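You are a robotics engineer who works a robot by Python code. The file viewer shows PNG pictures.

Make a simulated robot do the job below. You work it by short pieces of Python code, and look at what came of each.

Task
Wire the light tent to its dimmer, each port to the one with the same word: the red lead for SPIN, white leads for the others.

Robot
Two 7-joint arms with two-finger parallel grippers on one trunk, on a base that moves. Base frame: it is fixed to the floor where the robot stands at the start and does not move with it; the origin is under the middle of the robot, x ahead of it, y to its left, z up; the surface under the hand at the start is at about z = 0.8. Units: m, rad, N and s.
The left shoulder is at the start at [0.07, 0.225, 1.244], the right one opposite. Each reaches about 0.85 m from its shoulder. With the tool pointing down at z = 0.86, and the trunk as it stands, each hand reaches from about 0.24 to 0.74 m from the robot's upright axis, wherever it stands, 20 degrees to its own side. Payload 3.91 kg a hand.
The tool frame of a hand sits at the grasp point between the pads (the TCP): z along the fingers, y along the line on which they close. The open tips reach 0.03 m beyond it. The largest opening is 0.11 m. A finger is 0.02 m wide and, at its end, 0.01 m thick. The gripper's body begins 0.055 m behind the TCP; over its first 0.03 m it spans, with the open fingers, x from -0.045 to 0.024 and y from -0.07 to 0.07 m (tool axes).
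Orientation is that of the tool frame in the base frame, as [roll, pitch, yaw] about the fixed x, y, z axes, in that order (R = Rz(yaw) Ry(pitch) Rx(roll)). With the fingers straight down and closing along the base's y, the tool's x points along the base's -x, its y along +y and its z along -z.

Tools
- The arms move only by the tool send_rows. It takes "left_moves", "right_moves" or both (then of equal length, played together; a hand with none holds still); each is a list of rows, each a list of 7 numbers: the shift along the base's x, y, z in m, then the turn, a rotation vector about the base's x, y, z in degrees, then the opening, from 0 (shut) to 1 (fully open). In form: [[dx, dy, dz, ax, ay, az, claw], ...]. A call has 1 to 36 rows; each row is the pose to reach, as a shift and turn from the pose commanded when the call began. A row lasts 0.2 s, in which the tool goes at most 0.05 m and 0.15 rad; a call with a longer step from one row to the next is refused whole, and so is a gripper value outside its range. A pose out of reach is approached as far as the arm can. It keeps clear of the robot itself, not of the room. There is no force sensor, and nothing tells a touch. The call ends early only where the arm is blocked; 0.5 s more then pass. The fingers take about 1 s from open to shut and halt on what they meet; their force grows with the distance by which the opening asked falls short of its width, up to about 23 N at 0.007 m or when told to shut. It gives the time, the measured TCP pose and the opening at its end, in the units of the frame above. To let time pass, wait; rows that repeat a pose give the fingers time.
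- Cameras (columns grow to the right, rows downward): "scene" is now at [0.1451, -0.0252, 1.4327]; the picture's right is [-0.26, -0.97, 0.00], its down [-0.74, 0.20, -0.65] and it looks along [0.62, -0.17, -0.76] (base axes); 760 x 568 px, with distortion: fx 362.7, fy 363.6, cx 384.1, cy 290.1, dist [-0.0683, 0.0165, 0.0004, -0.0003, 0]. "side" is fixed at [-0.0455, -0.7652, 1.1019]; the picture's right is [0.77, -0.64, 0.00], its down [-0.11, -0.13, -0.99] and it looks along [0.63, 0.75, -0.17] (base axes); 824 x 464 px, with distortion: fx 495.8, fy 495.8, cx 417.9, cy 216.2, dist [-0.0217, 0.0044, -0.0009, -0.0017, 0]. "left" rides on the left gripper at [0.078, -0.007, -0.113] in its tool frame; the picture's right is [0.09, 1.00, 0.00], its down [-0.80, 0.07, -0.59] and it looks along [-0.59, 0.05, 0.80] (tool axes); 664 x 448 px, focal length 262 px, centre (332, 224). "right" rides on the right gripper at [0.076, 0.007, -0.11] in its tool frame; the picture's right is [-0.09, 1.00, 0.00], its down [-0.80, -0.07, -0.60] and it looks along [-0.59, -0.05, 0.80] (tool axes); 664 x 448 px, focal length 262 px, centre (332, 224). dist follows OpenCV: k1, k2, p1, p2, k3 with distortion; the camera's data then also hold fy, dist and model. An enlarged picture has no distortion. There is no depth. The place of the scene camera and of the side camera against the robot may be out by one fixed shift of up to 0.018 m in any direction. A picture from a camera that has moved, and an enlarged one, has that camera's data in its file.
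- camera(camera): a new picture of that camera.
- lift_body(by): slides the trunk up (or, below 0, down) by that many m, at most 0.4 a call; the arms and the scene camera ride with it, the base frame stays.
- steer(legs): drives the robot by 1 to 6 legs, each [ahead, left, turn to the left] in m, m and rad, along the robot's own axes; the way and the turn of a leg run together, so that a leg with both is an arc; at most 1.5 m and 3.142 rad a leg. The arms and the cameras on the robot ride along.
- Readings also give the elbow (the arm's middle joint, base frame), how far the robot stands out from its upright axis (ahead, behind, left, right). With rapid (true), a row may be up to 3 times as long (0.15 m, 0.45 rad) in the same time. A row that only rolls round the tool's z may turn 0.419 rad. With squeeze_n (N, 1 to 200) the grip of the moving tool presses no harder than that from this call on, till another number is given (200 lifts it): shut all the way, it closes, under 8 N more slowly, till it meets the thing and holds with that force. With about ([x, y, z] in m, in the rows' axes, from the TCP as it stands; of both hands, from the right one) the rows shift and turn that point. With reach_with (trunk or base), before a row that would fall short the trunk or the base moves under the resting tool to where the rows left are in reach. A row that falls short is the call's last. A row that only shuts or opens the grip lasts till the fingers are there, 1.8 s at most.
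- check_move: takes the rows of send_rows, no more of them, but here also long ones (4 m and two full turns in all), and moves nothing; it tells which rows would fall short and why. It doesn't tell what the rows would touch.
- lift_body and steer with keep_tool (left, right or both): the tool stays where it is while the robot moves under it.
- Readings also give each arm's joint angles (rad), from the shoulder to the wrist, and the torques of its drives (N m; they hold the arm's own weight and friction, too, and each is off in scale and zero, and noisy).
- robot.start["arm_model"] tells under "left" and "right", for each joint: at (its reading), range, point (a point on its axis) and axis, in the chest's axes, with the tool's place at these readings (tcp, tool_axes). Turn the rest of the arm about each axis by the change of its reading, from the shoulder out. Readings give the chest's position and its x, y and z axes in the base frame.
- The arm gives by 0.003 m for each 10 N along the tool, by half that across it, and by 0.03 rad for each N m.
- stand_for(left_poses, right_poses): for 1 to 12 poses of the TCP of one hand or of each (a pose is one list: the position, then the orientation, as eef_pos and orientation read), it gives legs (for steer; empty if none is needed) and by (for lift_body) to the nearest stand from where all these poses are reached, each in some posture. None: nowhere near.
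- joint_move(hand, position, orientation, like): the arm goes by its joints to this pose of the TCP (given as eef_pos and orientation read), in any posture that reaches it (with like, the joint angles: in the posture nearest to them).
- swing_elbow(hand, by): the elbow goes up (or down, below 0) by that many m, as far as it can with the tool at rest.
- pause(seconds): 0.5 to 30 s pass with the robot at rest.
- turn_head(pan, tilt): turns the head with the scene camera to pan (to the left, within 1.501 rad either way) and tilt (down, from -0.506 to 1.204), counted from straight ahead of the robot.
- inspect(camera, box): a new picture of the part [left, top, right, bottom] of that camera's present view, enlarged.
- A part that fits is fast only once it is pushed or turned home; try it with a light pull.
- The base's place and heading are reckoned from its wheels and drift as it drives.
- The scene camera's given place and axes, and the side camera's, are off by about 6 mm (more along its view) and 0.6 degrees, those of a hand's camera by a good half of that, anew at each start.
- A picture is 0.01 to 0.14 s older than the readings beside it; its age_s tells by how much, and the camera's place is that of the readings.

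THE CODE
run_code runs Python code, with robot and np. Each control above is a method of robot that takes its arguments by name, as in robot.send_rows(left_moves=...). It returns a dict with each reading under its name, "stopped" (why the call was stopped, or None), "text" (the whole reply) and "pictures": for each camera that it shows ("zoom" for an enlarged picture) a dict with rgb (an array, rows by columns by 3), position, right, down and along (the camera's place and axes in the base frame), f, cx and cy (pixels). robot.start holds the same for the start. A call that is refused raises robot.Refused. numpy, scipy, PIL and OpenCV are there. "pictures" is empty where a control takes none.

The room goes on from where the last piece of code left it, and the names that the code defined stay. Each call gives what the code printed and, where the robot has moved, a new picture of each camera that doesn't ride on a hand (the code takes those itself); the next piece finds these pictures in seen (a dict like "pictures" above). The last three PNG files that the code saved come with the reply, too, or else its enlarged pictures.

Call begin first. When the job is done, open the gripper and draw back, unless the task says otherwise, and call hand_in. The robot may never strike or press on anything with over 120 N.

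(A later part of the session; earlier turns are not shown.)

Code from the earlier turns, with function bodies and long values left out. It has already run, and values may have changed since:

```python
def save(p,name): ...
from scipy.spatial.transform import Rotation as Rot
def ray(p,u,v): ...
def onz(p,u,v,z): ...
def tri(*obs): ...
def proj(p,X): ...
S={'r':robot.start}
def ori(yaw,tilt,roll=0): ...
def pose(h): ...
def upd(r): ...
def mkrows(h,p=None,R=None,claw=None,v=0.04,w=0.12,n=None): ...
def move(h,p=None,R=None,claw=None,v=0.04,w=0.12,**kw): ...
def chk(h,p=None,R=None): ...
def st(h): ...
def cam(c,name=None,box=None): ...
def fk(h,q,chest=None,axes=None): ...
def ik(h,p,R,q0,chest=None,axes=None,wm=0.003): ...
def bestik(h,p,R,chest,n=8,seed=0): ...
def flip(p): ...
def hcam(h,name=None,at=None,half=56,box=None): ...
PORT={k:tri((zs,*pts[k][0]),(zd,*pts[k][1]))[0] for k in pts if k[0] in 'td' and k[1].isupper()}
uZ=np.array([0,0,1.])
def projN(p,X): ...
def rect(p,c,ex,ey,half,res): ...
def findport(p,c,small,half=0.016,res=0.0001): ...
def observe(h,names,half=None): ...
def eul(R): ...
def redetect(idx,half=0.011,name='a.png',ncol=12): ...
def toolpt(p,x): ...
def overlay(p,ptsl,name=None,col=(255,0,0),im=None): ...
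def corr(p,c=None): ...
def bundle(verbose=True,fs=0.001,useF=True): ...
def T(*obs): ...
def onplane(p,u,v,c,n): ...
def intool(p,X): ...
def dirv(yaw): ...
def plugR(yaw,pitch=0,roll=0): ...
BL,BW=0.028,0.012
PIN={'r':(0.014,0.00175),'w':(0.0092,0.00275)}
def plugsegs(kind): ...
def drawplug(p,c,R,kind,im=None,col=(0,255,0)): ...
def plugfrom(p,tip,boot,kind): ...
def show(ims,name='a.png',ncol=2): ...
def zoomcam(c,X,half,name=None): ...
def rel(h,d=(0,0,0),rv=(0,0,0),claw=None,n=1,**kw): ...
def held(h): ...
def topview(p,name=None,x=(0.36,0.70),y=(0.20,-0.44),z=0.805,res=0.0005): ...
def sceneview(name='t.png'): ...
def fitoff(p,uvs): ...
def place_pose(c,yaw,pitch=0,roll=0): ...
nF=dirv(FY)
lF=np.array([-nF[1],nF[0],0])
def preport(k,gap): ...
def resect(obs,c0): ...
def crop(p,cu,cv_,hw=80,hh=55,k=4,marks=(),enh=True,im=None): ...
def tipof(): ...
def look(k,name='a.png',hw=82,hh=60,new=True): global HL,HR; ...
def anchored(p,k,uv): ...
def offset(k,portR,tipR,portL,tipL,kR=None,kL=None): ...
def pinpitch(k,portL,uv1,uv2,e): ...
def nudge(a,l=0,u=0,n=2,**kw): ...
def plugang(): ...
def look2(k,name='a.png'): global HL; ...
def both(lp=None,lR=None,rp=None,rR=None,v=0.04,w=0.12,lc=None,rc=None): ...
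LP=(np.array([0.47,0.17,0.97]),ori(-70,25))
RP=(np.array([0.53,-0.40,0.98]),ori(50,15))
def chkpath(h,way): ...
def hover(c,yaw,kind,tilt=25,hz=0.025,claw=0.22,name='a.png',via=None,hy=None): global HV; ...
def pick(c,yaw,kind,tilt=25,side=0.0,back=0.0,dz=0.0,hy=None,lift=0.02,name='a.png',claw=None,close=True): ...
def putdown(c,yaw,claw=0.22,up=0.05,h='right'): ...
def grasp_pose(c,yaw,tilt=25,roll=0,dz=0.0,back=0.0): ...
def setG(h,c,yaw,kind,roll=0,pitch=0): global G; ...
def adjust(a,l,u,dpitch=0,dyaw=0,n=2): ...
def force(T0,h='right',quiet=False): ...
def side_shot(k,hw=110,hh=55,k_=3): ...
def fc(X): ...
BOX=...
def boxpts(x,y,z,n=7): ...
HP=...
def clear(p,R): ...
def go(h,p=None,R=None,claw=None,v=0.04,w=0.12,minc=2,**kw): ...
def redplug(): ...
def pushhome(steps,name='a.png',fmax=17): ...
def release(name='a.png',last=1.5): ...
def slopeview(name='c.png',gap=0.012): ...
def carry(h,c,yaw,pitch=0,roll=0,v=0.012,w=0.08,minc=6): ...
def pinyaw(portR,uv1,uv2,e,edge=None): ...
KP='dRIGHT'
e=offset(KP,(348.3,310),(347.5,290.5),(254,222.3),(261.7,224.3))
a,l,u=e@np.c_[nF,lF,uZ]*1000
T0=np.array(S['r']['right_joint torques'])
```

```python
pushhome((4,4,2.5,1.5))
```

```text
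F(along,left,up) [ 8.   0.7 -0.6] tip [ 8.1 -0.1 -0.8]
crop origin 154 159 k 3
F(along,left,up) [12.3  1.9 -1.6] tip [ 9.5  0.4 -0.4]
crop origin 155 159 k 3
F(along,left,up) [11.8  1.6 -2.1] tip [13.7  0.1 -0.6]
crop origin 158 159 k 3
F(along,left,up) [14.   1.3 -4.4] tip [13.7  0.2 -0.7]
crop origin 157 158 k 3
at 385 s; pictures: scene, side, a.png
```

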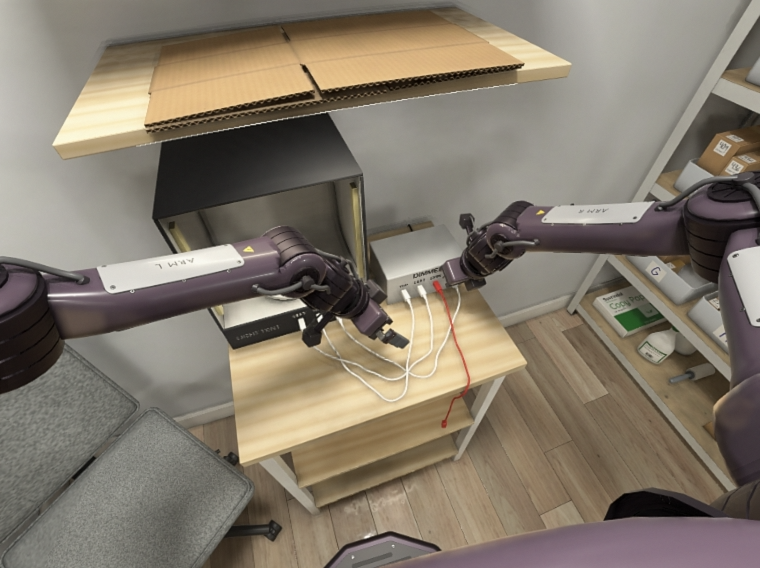

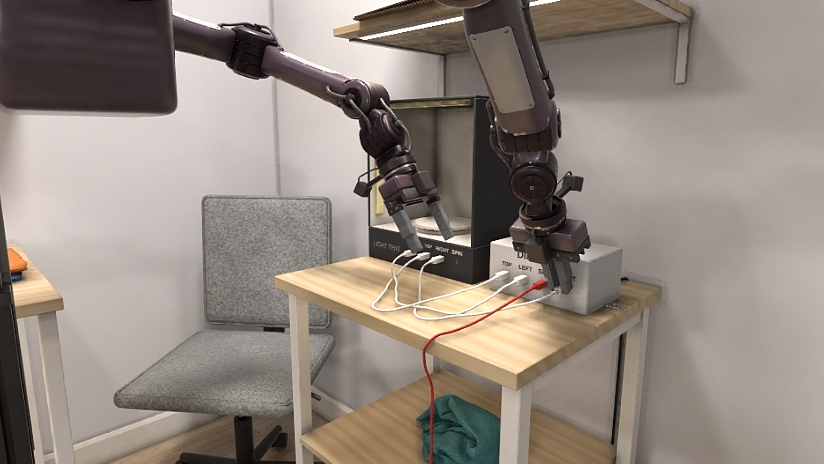

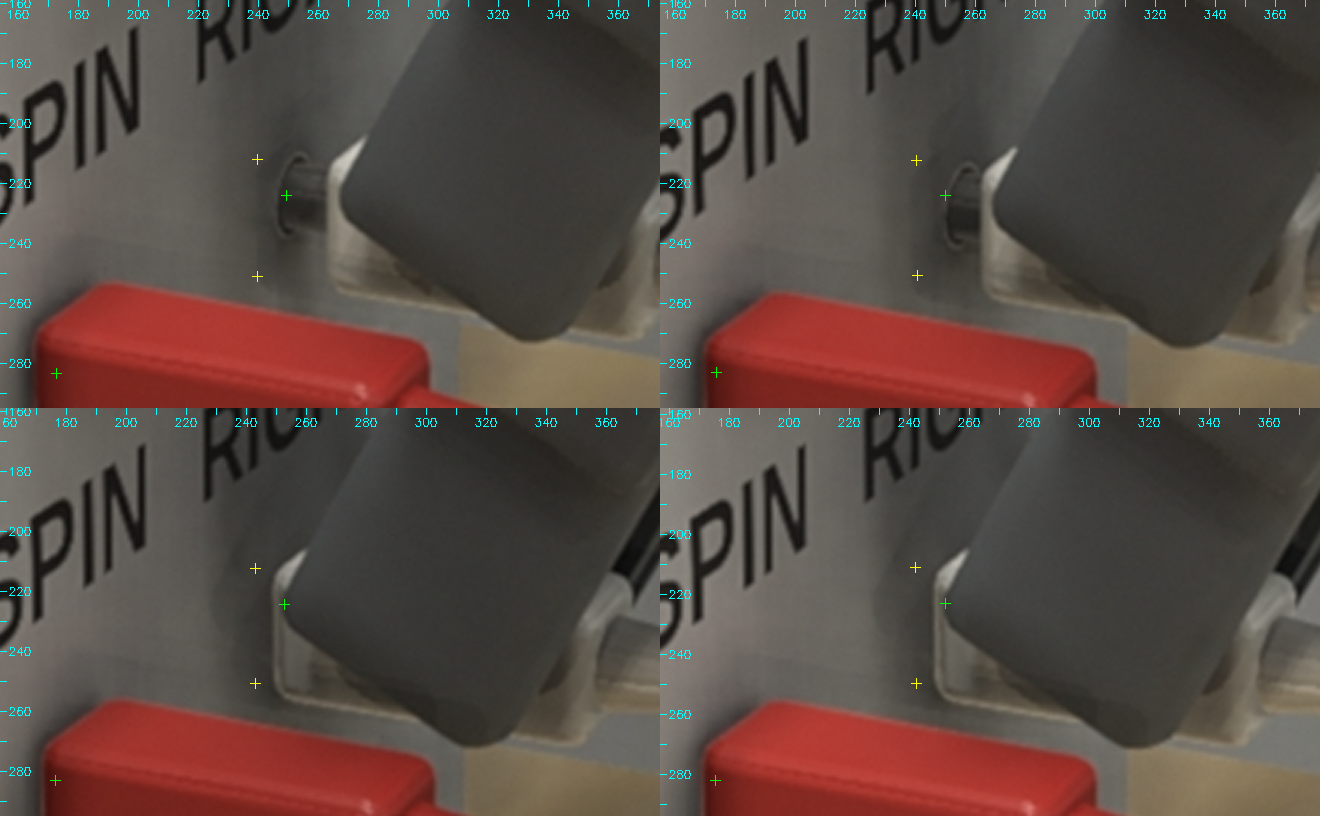

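```python
release(last=1.2)
save(hcam('right',at=PORT[KP]-nF*0.012+lF*0.02,half=90),'b.png')
```

```text
F(along,left,up) [15.7  1.6 -3.7] tip [13.7  0.1 -0.6]
crop origin 156 160 k 3
F(along,left,up) [ 7.4  1.9 -0.4] tip [13.8  0.2 -0.6]
right [ 0.6202 -0.3276  0.8975] yaw -175.1 tilt -28.2 roll -0.2 w 0.0228 q [1.564, 0.885, -2.128, 1.417, -0.571, -0.15, -1.115] elb [0.274, -0.4447, 1.2827] t 389.2
crop origin 154 158 k 3
at 389 s; pictures: scene, side, a.png, b.png
```

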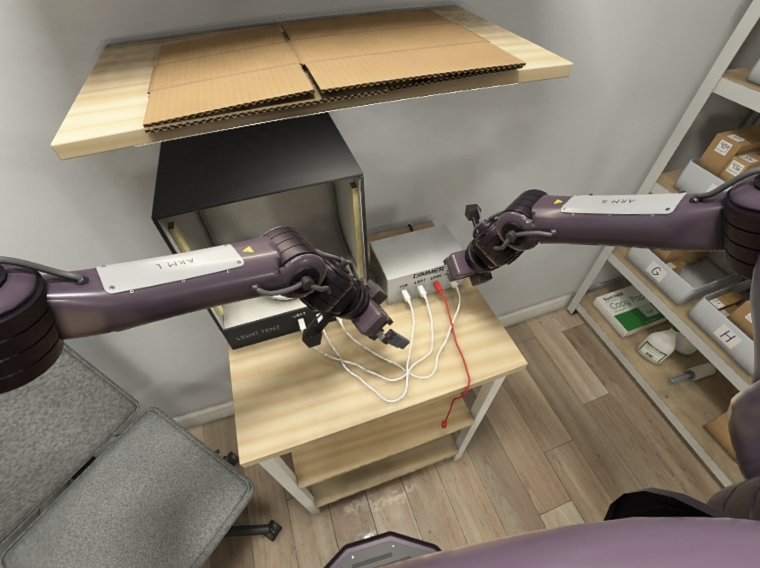

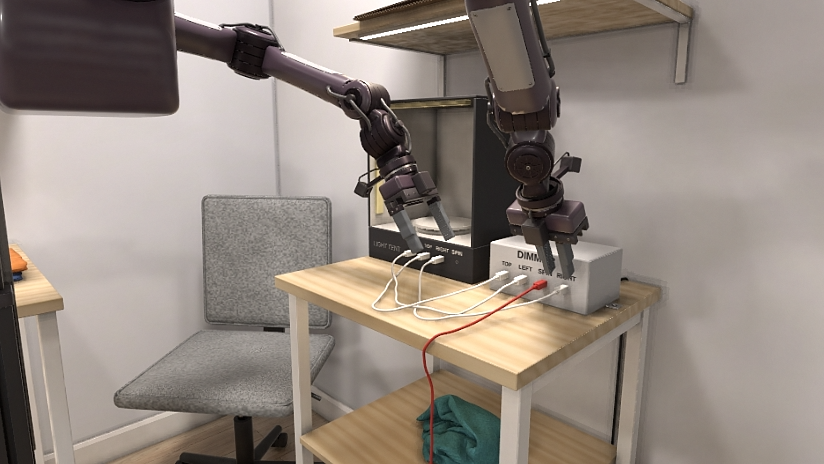

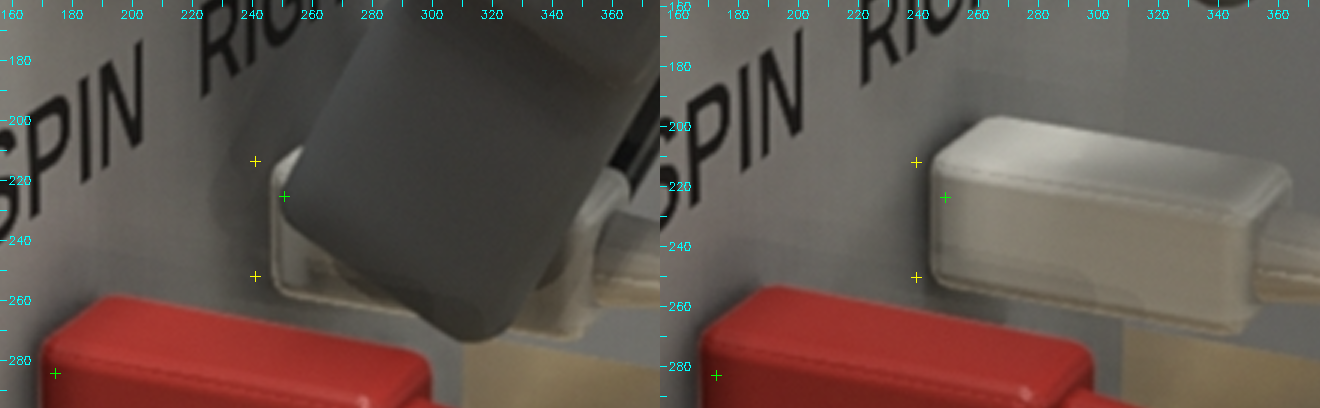

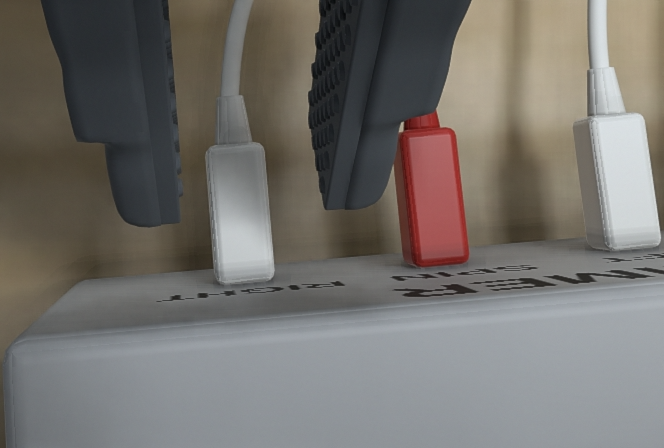

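```python
rel('right',-nF*0.04+uZ*0.03,n=3)
go('left',[0.50,0.05,0.96],ori(-70,28))
go('right',[0.55,-0.34,0.96],ori(130,-15))
go('right',[0.53,-0.40,0.98],ori(80,5))
both(*LP,*RP)
sceneview('b.png')
z=cam('scene','a.png',[400,360,520,450])
```

```text
at 397 s; pictures: scene, side, b.png, a.png
```

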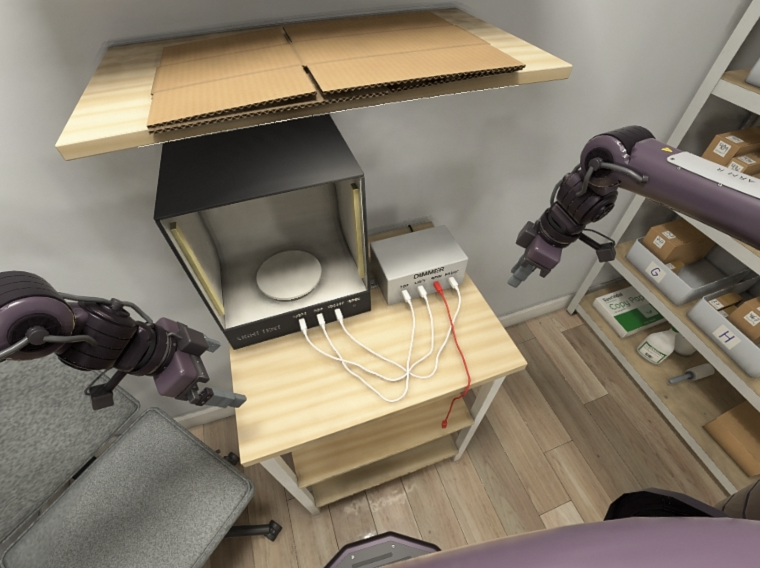

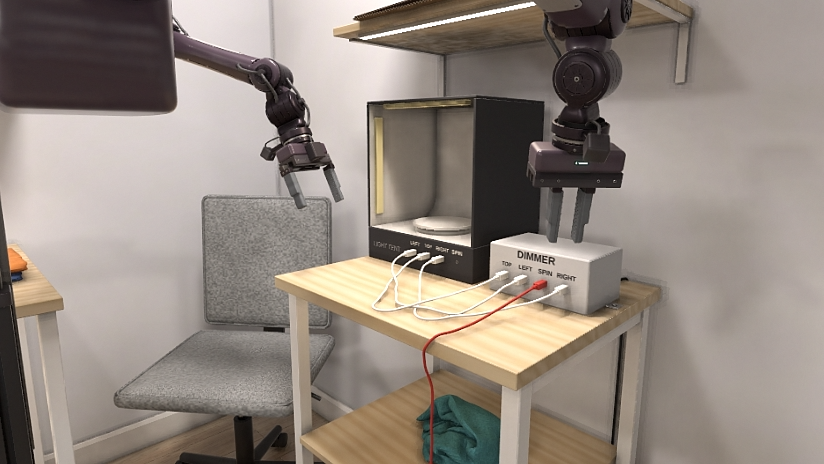

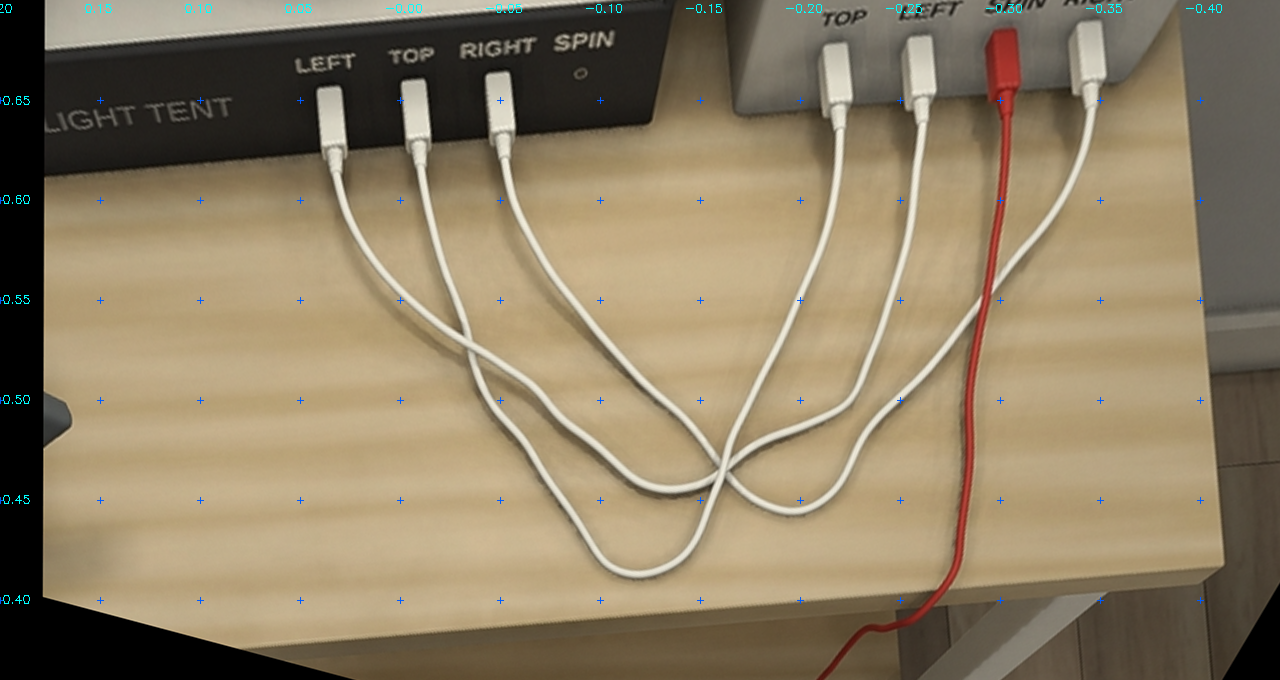

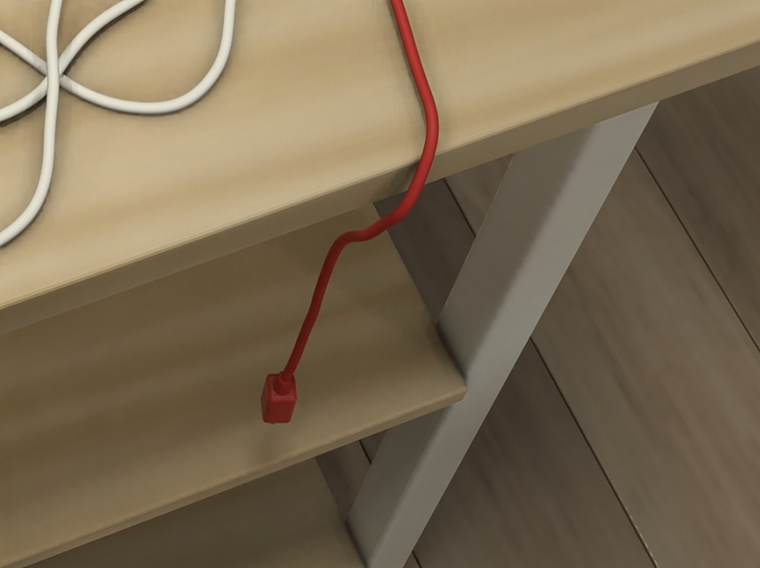

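```python
print(BOX); print(HP.min(0),HP.max(0),HP.shape)
ZS=z
o,d=ray(z,279,398)
for zz in (0.65,0.62,0.6,0.58,0.55): print(zz,o+d*(zz-o[2])/d[2])
way=[([0.40,-0.36,0.98],ori(100,0)),([0.32,-0.30,0.95],ori(150,-20)),([0.30,-0.28,0.85],ori(180,-35)),([0.30,-0.27,0.70],ori(180,-55)),([0.31,-0.27,0.62],ori(180,-65)),([0.36,-0.27,0.60],ori(180,-65))]
print(chkpath('right',way))
print(S['r']['text'])
```

```text
{'dimmer': ([0, -0.279, 0.8], [0.11, -0.079, 0.895]), 'tentbase': ([0, -0.04, 0.8], [0.28, 0.28, 0.882]), 'tentR': ([0, -0.04, 0.8], [0.28, -0.022, 1.16]), 'tentL': ([0, 0.262, 0.8], [0.28, 0.28, 1.16]), 'tentT': ([0, -0.04, 1.13], [0.28, 0.28, 1.16])}
[-0.045 -0.064 -0.22 ] [ 0.115  0.064 -0.055] (1568, 3)
0.65 [ 0.4002 -0.2377  0.65  ]
0.62 [ 0.4093 -0.2454  0.62  ]
0.6 [ 0.4154 -0.2505  0.6   ]
0.58 [ 0.4215 -0.2556  0.58  ]
0.55 [ 0.4307 -0.2632  0.55  ]
every row is in reach
time: 397.4
left_eef_pos: [0.4674, 0.1684, 0.9721]
left_orientation: [3.141, 0.444, 1.929]
left_gripper_width: 0.11
left_joint angles: [1.634, 1.04, -1.948, 1.943, -0.836, 0.059, 1.234]
left_joint torques: [12.95, -0.84, 7.94, 0.79, 0.78, 0.18, 0.04]
left_elbow: [0.236, 0.475, 1.3025]
right_eef_pos: [0.5286, -0.3997, 0.9802]
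right_orientation: [3.138, 0.255, -2.269]
right_gripper_width: 0.0228
right_joint angles: [1.436, 1.178, -1.587, 1.429, -1.216, 0.119, 0.956]
right_joint torques: [18.83, 1.48, 11.2, 0.14, 0.41, 0.06, 0.0]
right_elbow: [0.204, -0.4938, 1.2827]
left joints allow a turn about the tool's z of: [4.363, -1.745]
right joints allow a turn about the tool's z of: [2.094, -4.189]
trunk travel left (down, up): [-0.794, 0.146]
robot x, y, heading: [0.001, -0.0003, -0.002]
stands out: [0.578, 0.265, 0.549, 0.556]
chest position: [0.0043, -0.0001, 1.2993]
chest axes: [[1.0, 0.0, -0.0035], [0.0, 1.0, 0.0003], [0.0035, -0.0003, 1.0]]
head pan, tilt: [-0.26, 0.866]
at 397 s; pictures: scene, side
```

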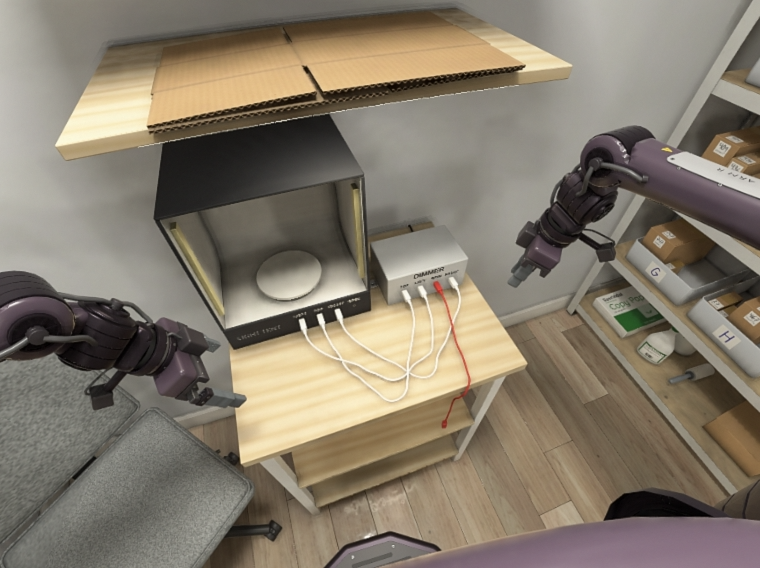

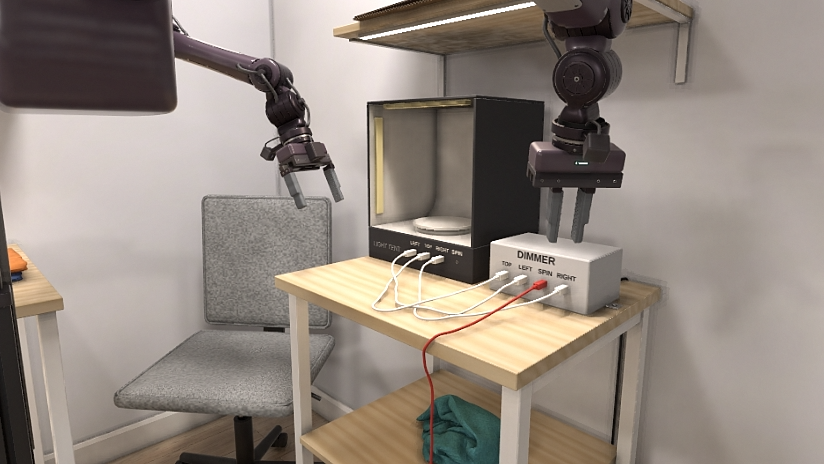

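```python
print(fc(np.array([[0.383,-0.03,0.8],[0.405,-0.28,0.8],[0.412,-0.36,0.8],[0.418,-0.41,0.8]])))
BOX['table']=([-0.248,-0.32,0.765],[0.3,0.30,0.801])
BOX['leg']=([-0.248,-0.32,0.0],[-0.18,-0.26,0.8])
go('right',[0.40,-0.36,0.98],ori(100,0))
go('right',[0.32,-0.30,0.95],ori(150,-20))
go('right',[0.30,-0.28,0.85],ori(180,-35));st('right')
go('right',[0.30,-0.26,0.72],ori(180,-55),claw=0.4);st('right')
H1=cam('right','a.png');H1['tcp'],H1['R']=pose('right');H1['hand']='right'
```

```text
[[-0.2459  0.0774  0.8   ]
 [-0.2449 -0.1736  0.8   ]
 [-0.2447 -0.2539  0.8   ]
 [-0.2429 -0.3042  0.8   ]]
right [ 0.2996 -0.2809  0.8508] yaw 179.8 tilt -35.1 roll -0.1 w 0.0228 q [0.824, 1.429, -2.145, 2.255, 0.511, -0.766, -1.855] elb [0.1046, -0.5181, 1.2514] t 403.7
right [ 0.3023 -0.2603  0.7192] yaw -179.8 tilt -54.9 roll -0.3 w 0.0438 q [0.368, 0.834, -2.086, 1.51, 1.211, -0.564, -1.967] elb [0.1382, -0.4348, 1.0973] t 404.9
at 405 s; pictures: scene, side, a.png
```

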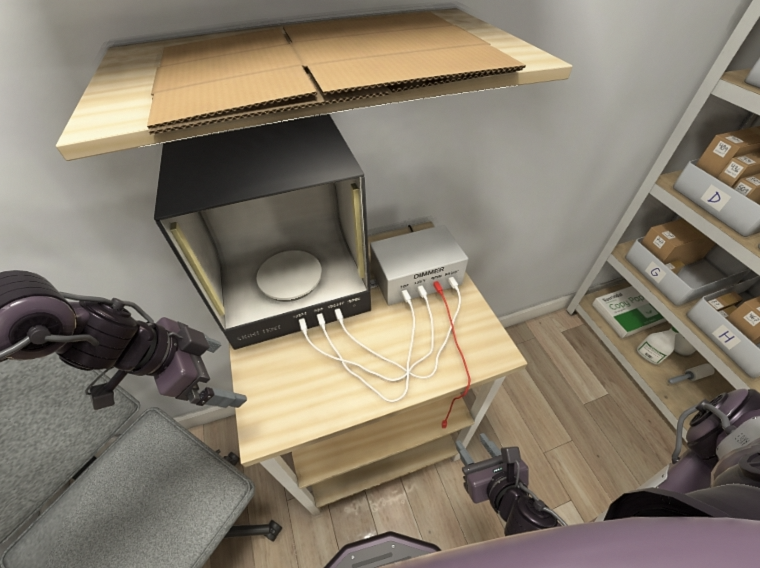

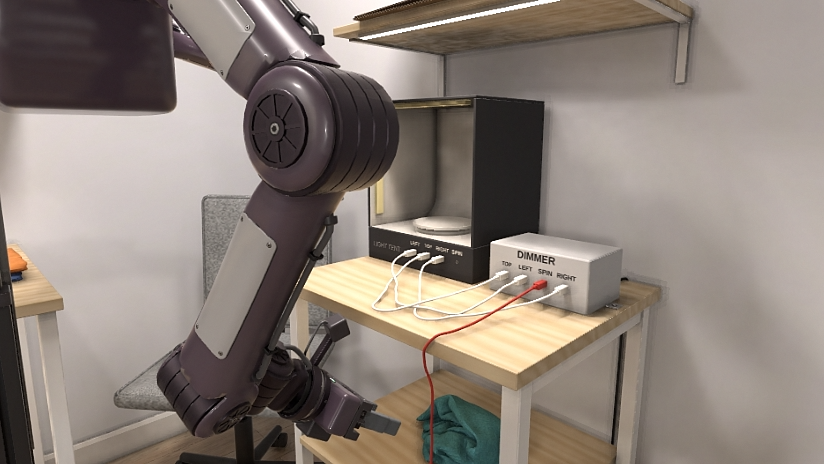

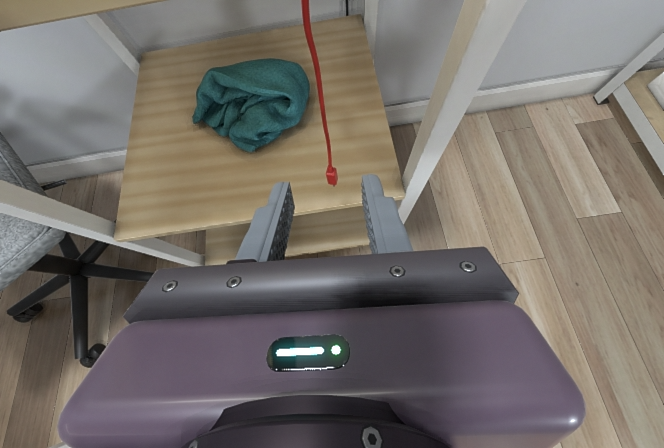

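```python
def hz(h,X,half=56):
    f=cam(h);u,v=proj(f,X);hv=half*448/664
    u=np.clip(u,half,664-half);v=np.clip(v,hv,448-hv)
    p=cam(h,box=[u-half,v-hv,u+half,v+hv]);p['tcp'],p['R']=pose(h);p['hand']=h;return p
X,res=tri((corr(H1),332,176),(ZS,279,398));print(X,res)
Z1=hz('right',X)
go('right',[0.33,X[1],X[2]+0.04],ori(180,-65));st('right')
Z2=hz('right',X)
F2=cam('right')
show([Z1,Z2,F2],'a.png')
```

```text
[ 0.4246 -0.2582  0.5553] [0.0053, 0.0053]
right [ 0.3273 -0.2576  0.5937] yaw 179.9 tilt -64.9 roll 0.3 w 0.0438 q [0.082, 0.14, -2.307, 0.061, 0.984, -0.6, -1.112] elb [0.0812, -0.2518, 1.0002] t 407.1
at 407 s; pictures: scene, side, a.png
```

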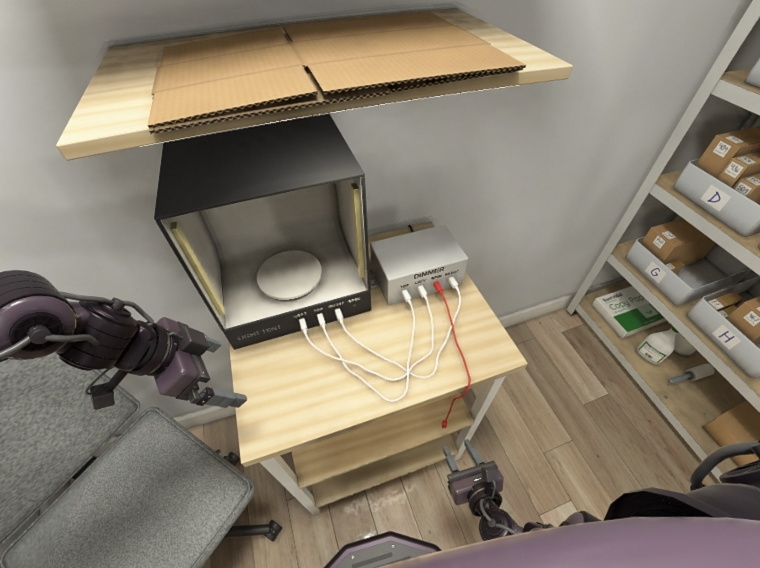

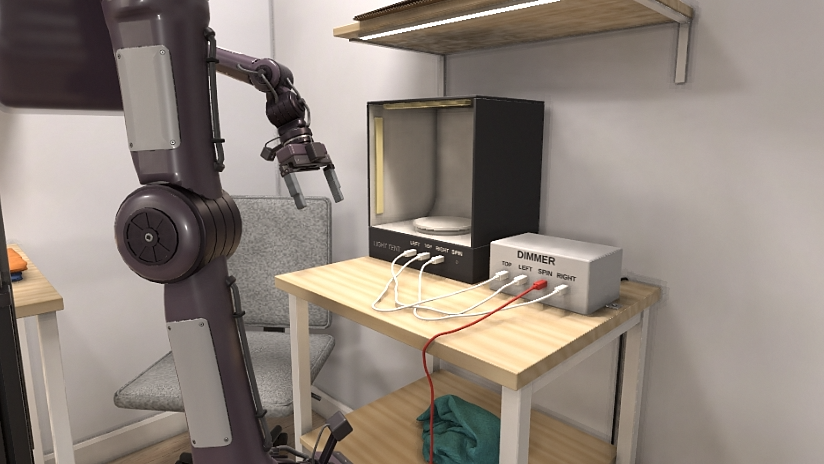

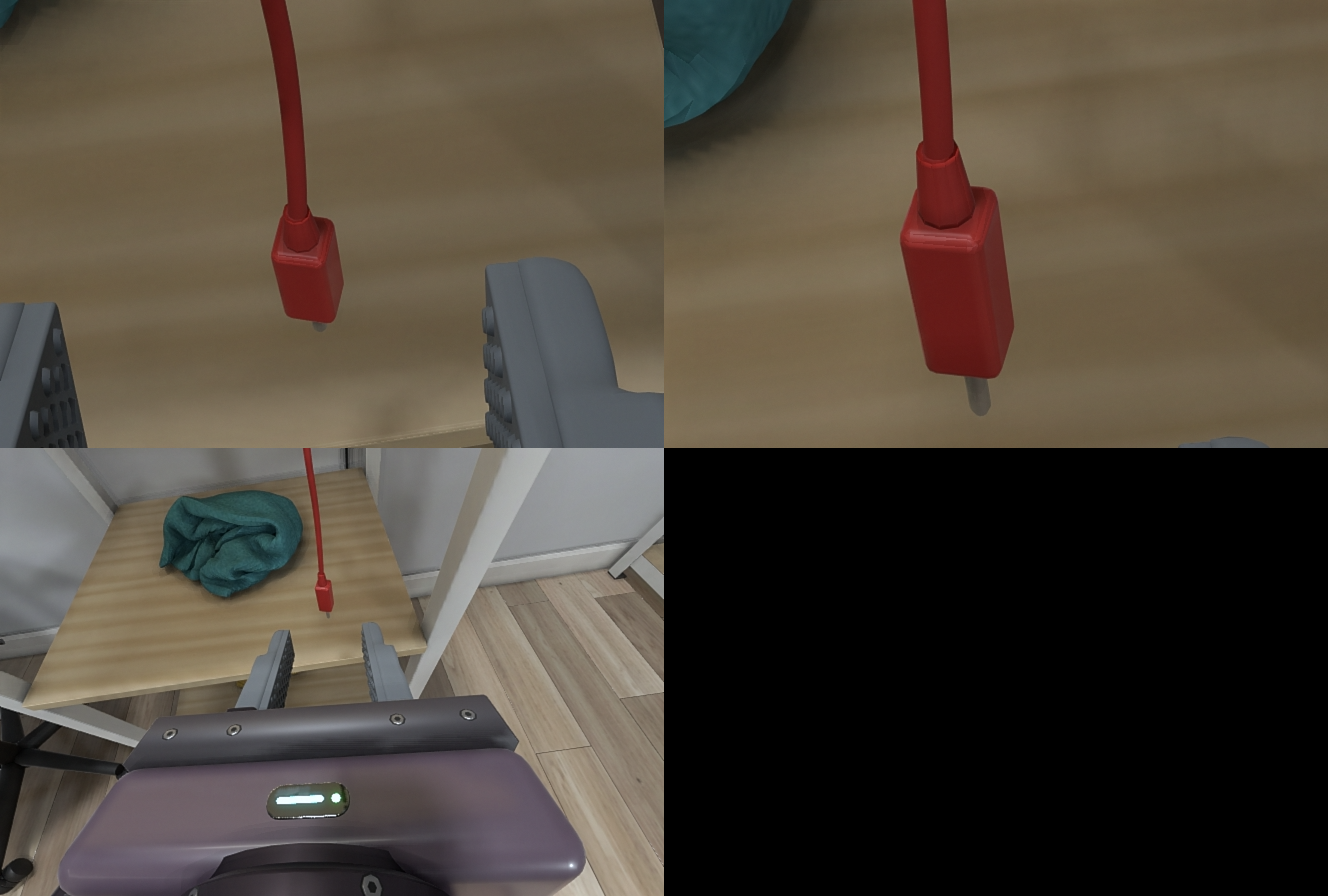

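```python
from scipy.optimize import least_squares
print(T((Z1,319,328),(Z2,316,411)),T((Z1,297,210),(Z2,273,150)))
# plug frame: x along pin (down), z toward the hand (-X base), y = z cross x
hb=0.0056;hl=BL/2-0.0003
def fitplug(obs,c0,Rg):
    def res(x):
        R=Rot.from_rotvec(x[3:6]).as_matrix()@Rg;out=[]
        for p,L in obs:
            q=corr(p)
            for P,uv in L: out+=list(proj(q,x[:3]+R@np.array(P))-np.array(uv))
        return out
    r=least_squares(res,np.r_[c0,0,0,0],x_scale=[1e-3]*3+[0.02]*3);print('rms',np.sqrt(np.mean(r.fun**2)))
    return r.x[:3],Rot.from_rotvec(r.x[3:6]).as_matrix()@Rg
Rg=np.c_[[0,0,-1.],np.cross([-1.,0,0],[0,0,-1.]),[-1.,0,0]];print(Rg)
sy=Rg[1,1]  # +1 if plug y is base +y
def L6(a):
    P=[(-hl,sy*hb,hb),(-hl,-sy*hb,hb),(-hl,-sy*hb,-hb),(hl,sy*hb,hb),(hl,-sy*hb,hb),(hl,-sy*hb,-hb),(BL/2+PIN['r'][0]-0.001,0,0),(-BL/2-0.0098,0,0)]
    return list(zip(P,a))
o1=L6([(272,259),(324,264),(335,220),(285,318),(334,322),(344,283),(319,327),(297,211)])
o2=L6([(237,235),(319,245),(333,190),(264,372),(334,378),(350,330),(316,408),(273,150)])
cR,RR=fitplug([(Z1,o1),(Z2,o2)],X,Rg);print(cR,'\n',RR)
show([drawplug(Z1,cR,RR,'r'),drawplug(Z2,cR,RR,'r')],'a.png')
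r=upd(robot.lift_body(by=-0.12,keep_tool='both'));print(r['text'])
```

```text
(array([ 0.4177, -0.2558,  0.5306]), [0.0001, 0.0001]) (array([ 0.4186, -0.2549,  0.5816]), [0.0001, 0.0001])
[[ 0. -0. -1.]
 [ 0. -1.  0.]
 [-1. -0.  0.]]
rms 1.9456594004642525
[ 0.4181 -0.2555  0.5579] 
 [[-0.0034 -0.2582 -0.9661]
 [-0.0129 -0.966   0.2583]
 [-0.9999  0.0133 -0.0001]]
time: 409.9
left_eef_pos: [0.4662, 0.1694, 0.9728]
left_orientation: [-3.14, 0.444, 1.929]
left_gripper_width: 0.11
left_joint angles: [1.883, 1.082, -1.826, 2.028, -1.087, 0.246, 1.374]
left_joint torques: [12.5, -1.65, 8.16, -0.87, 0.99, 0.08, -0.05]
left_elbow: [0.2223, 0.4813, 1.224]
right_eef_pos: [0.3283, -0.2573, 0.5931]
right_orientation: [3.129, -1.13, 0.009]
right_gripper_width: 0.0438
right_joint angles: [0.422, 0.658, -2.251, 1.26, 1.405, -0.63, -1.89]
right_joint torques: [5.52, 4.22, 1.97, 2.17, 2.37, 0.28, 0.02]
right_elbow: [0.1602, -0.3951, 0.9512]
trunk travel left (down, up): [-0.674, 0.266]
robot x, y, heading: [0.001, -0.0003, -0.002]
stands out: [0.537, 0.265, 0.553, 0.475]
chest position: [0.0032, 0.0005, 1.1798]
chest axes: [[1.0, 0.0, -0.0029], [0.0, 1.0, -0.0001], [0.0029, 0.0001, 1.0]]
head pan, tilt: [-0.26, 0.866]
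at 410 s; pictures: scene, side, a.png
```

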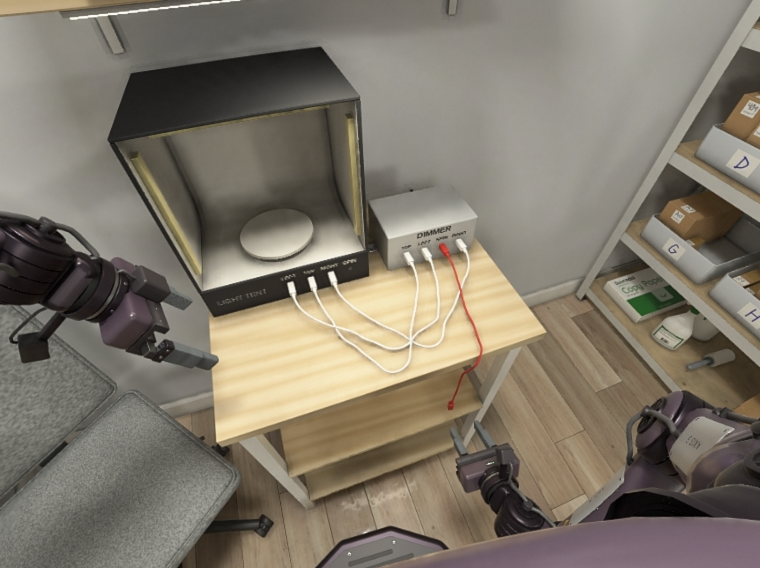

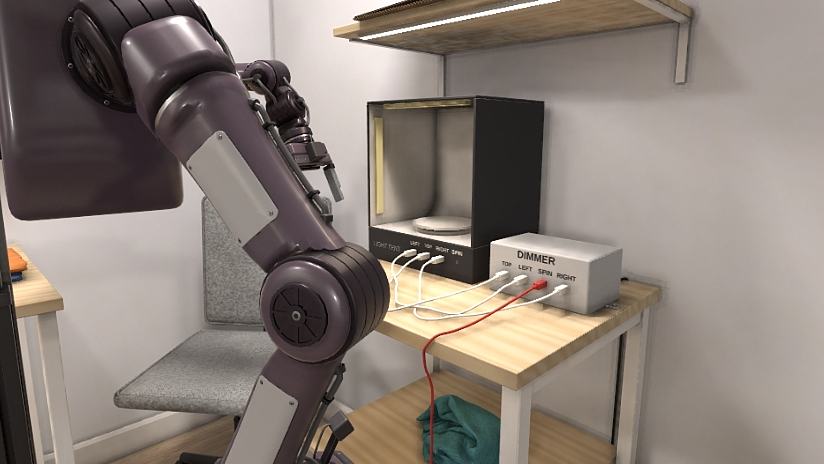

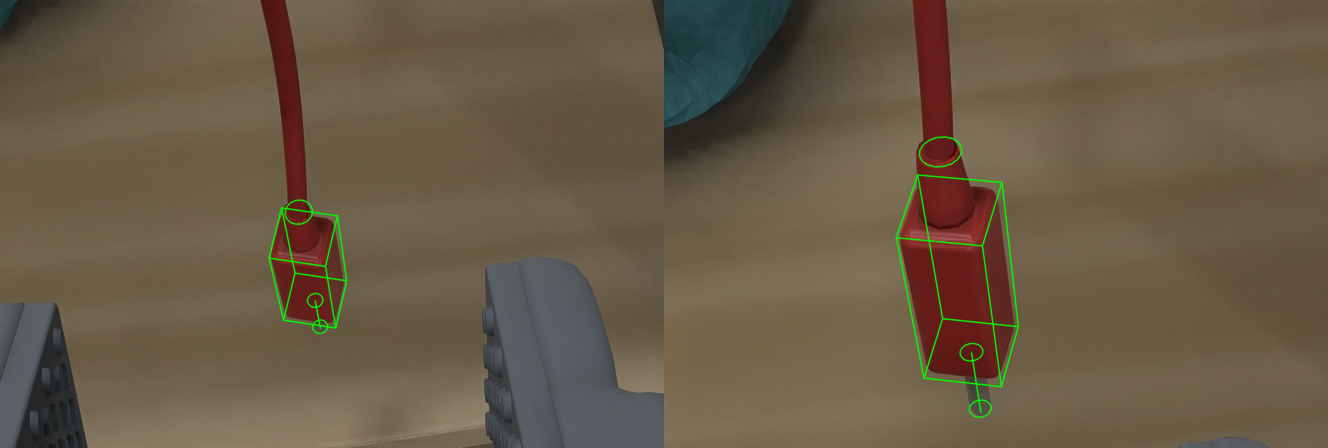

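```python
Gc=np.array([0.0,0,0.028])
Rrel=plugR(0).T@ori(0,25)
RT=RR@Rrel;pT=cR-RT@Gc
print(pT,RT,ori(165,-65),clear(pT,RT))
go('right',pT-RT[:,2]*0.05,RT,claw=0.3,v=0.02)
go('right',pT-RT[:,2]*0.022,RT,v=0.01);st('right')
Z3=hz('right',cR,64)
show([drawplug(Z3,cR,RR,'r'),cam('right')],'a.png')
```

```text
[ 0.3936 -0.2488  0.5697] [[ 0.4114 -0.2582  0.8741]
 [-0.0975 -0.966  -0.2395]
 [ 0.9063  0.0133 -0.4225]] [[ 0.4082 -0.2588  0.8754]
 [-0.1094 -0.9659 -0.2346]
 [ 0.9063  0.     -0.4226]] {'dimmer': 300, 'tentbase': 308, 'tentR': 308, 'tentL': 464, 'tentT': 509, 'table': 63, 'leg': 97}
right [ 0.376  -0.2436  0.5785] yaw 164.9 tilt -65.0 roll 0.7 w 0.0329 q [0.284, 0.536, -1.861, 1.131, 1.288, -0.71, -1.936] elb [0.139, -0.362, 0.9211] t 411.9
at 412 s; pictures: scene, side, a.png
```

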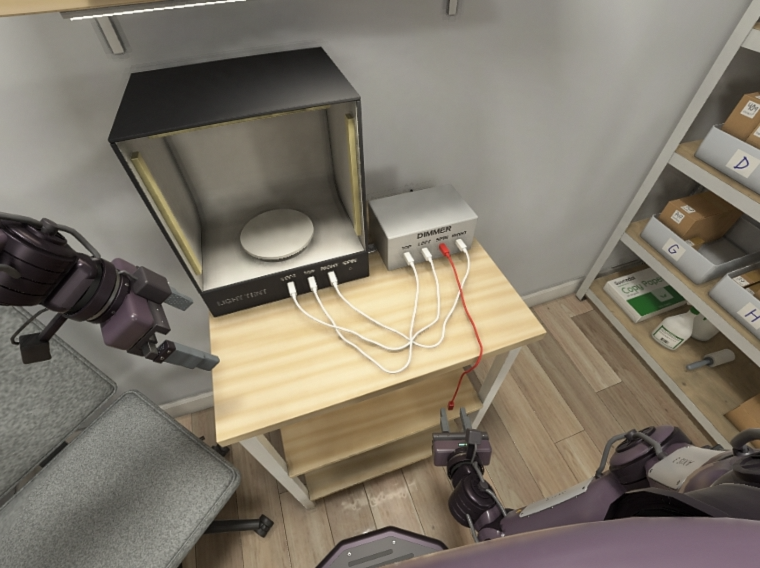

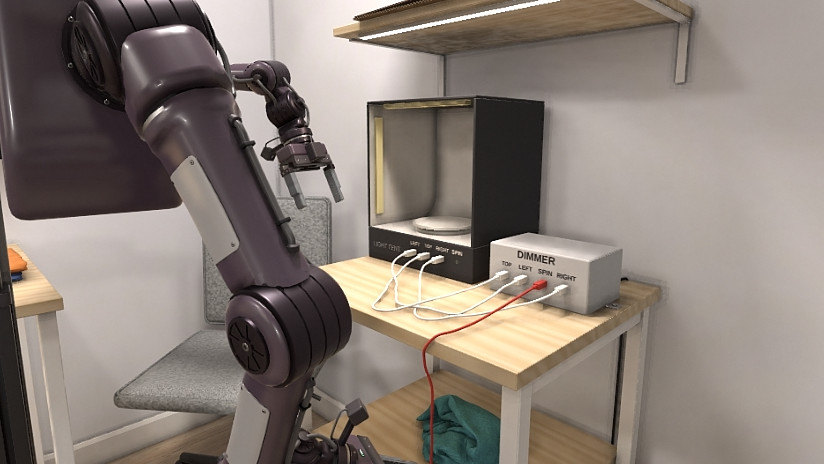

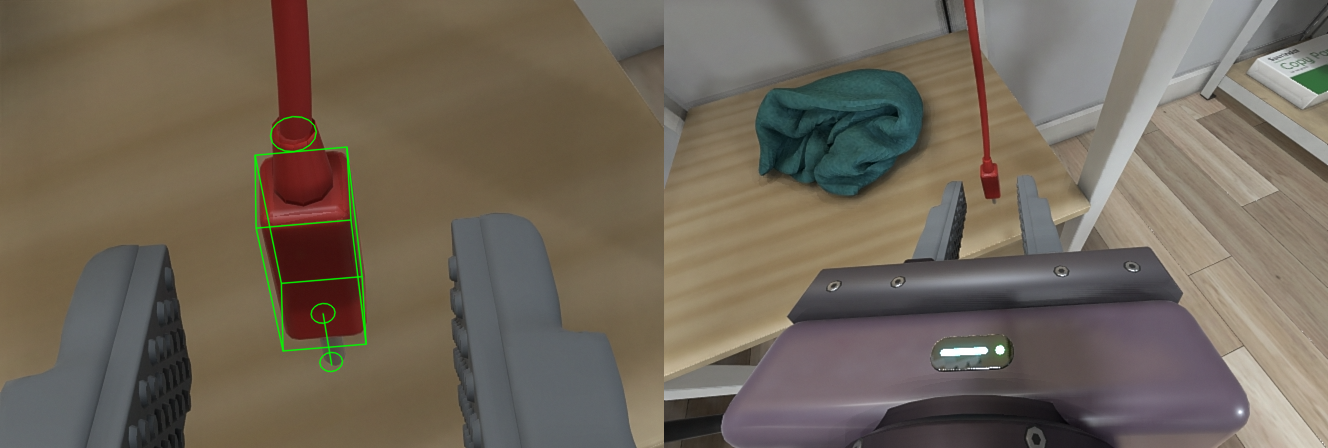

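```python
go('right',pT,RT,v=0.008,claw=0.2);st('right')
Z4=hz('right',cR,64);im0=drawplug(Z4,cR,RR,'r')
rel('right',claw=0);rel('right',n=2);st('right')
tp,R=pose('right')
ct=R.T@(cR-tp);ct[1]=0
a_=R.T@RR[:,0];a_[1]=0;a_/=np.linalg.norm(a_);y_=np.array([0,1.,0])*np.sign((R.T@RR[:,1])[1])
G={'c':ct,'R':np.c_[a_,y_,np.cross(a_,y_)],'k':'r'};print(G)
Z5=hz('right',cR,64)
show([im0,drawplug(Z5,*held('right'),'r')],'a.png')
```

```text
right [ 0.3944 -0.249   0.5697] yaw 165.0 tilt -65.0 roll 1.2 w 0.0218 q [0.298, 0.518, -1.834, 1.068, 1.213, -0.698, -1.883] elb [0.1447, -0.3571, 0.9207] t 412.9
right [ 0.394  -0.2488  0.5702] yaw 165.5 tilt -65.0 roll 1.1 w 0.0109 q [0.3, 0.524, -1.838, 1.073, 1.211, -0.693, -1.885] elb [0.1438, -0.3578, 0.9208] t 414.1
{'c': array([-0.0006,  0.    ,  0.0278]), 'R': array([[-0.9063,  0.    , -0.4226],
       [ 0.    ,  1.    ,  0.    ],
       [ 0.4226,  0.    , -0.9063]]), 'k': 'r'}
at 414 s; pictures: scene, side, a.png
```

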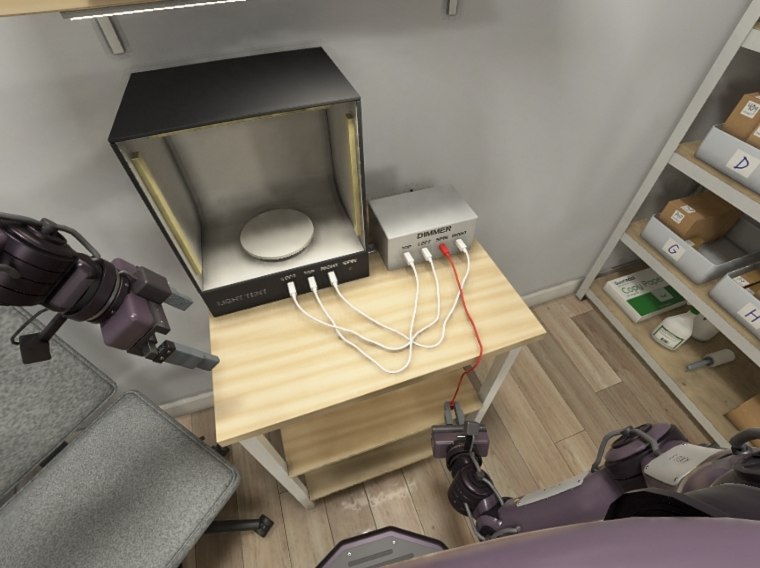

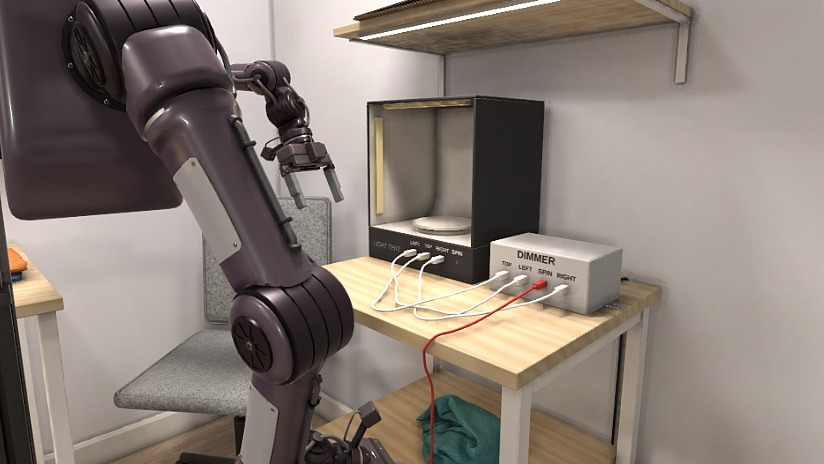

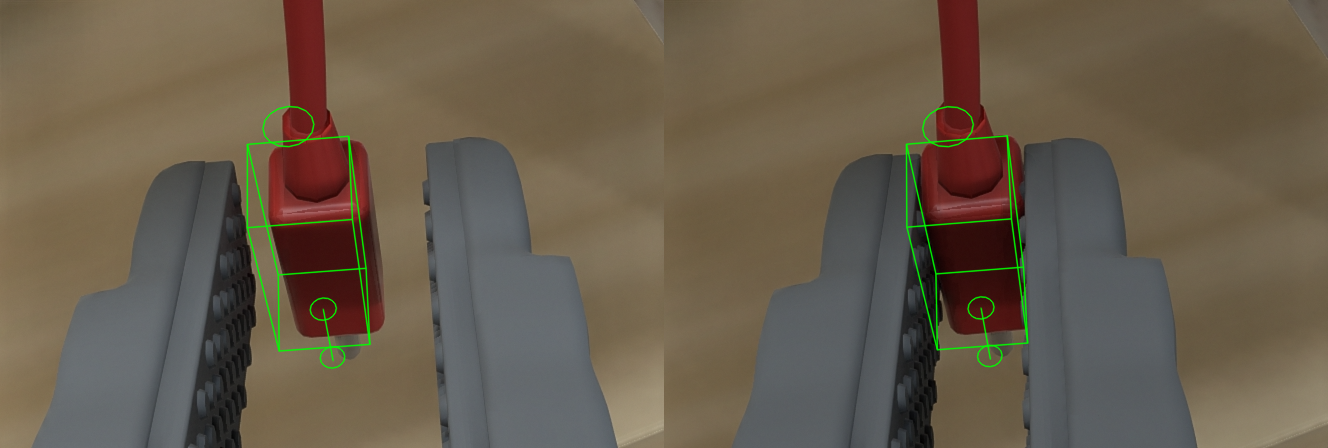

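```python
def wp(c,yaw,pitch):
    R=ori(yaw,25+pitch);return np.array(c)-R@G['c'],R
W=[wp([0.385,-0.25,0.60],166,-82),wp([0.32,-0.25,0.65],168,-65),wp([0.27,-0.245,0.73],168,-45),wp([0.26,-0.23,0.82],165,-25)]
print([clear(*w) for w in W]);print(chkpath('right',W))
for w in W[:3]:
    go('right',*w,v=0.015,w=0.06,minc=15);st('right')
r=upd(robot.lift_body(by=0.12,keep_tool='both'));st('right');st('left')
save(hcam('right'),'a.png')
```

```text
[{'dimmer': 301, 'tentbase': 310, 'tentR': 310, 'tentL': 459, 'tentT': 477, 'table': 51, 'leg': 116}, {'dimmer': 317, 'tentbase': 328, 'tentR': 328, 'tentL': 478, 'tentT': 446, 'table': 72, 'leg': 123}, {'dimmer': 310, 'tentbase': 323, 'tentR': 323, 'tentL': 488, 'tentT': 388, 'table': 108, 'leg': 143}, {'dimmer': 277, 'tentbase': 296, 'tentR': 288, 'tentL': 468, 'tentT': 315, 'table': 138, 'leg': 171}]
every row is in reach
right [ 0.3617 -0.2447  0.6153] yaw 165.6 tilt -57.2 roll 0.1 w 0.0109 q [0.333, 0.728, -1.852, 1.492, 1.232, -0.78, -2.04] elb [0.141, -0.4093, 0.9525] t 415.3
right [ 0.3027 -0.248   0.6718] yaw 167.9 tilt -39.9 roll -0.2 w 0.0109 q [0.398, 1.063, -1.871, 2.005, 0.967, -0.92, -2.018] elb [0.1287, -0.4774, 1.0233] t 417.0
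right [ 0.2613 -0.2421  0.7569] yaw 168.1 tilt -20.3 roll -0.4 w 0.0109 q [0.478, 1.405, -1.431, 2.424, -0.534, -1.03, -0.948] elb [0.1054, -0.5159, 1.1181] t 418.9
right [ 0.2615 -0.2426  0.7569] yaw 168.2 tilt -20.2 roll -0.4 w 0.0109 q [0.41, 1.169, -1.662, 2.044, 0.035, -0.941, -1.367] elb [0.1224, -0.4926, 1.1711] t 421.3
left [0.4665 0.1687 0.9708] yaw -69.7 tilt 25.2 roll -0.2 w 0.11 q [1.646, 1.035, -1.955, 1.941, -0.841, 0.068, 1.239] elb [0.2369, 0.4719, 1.3012] t 421.3
at 421 s; pictures: scene, side, a.png
```

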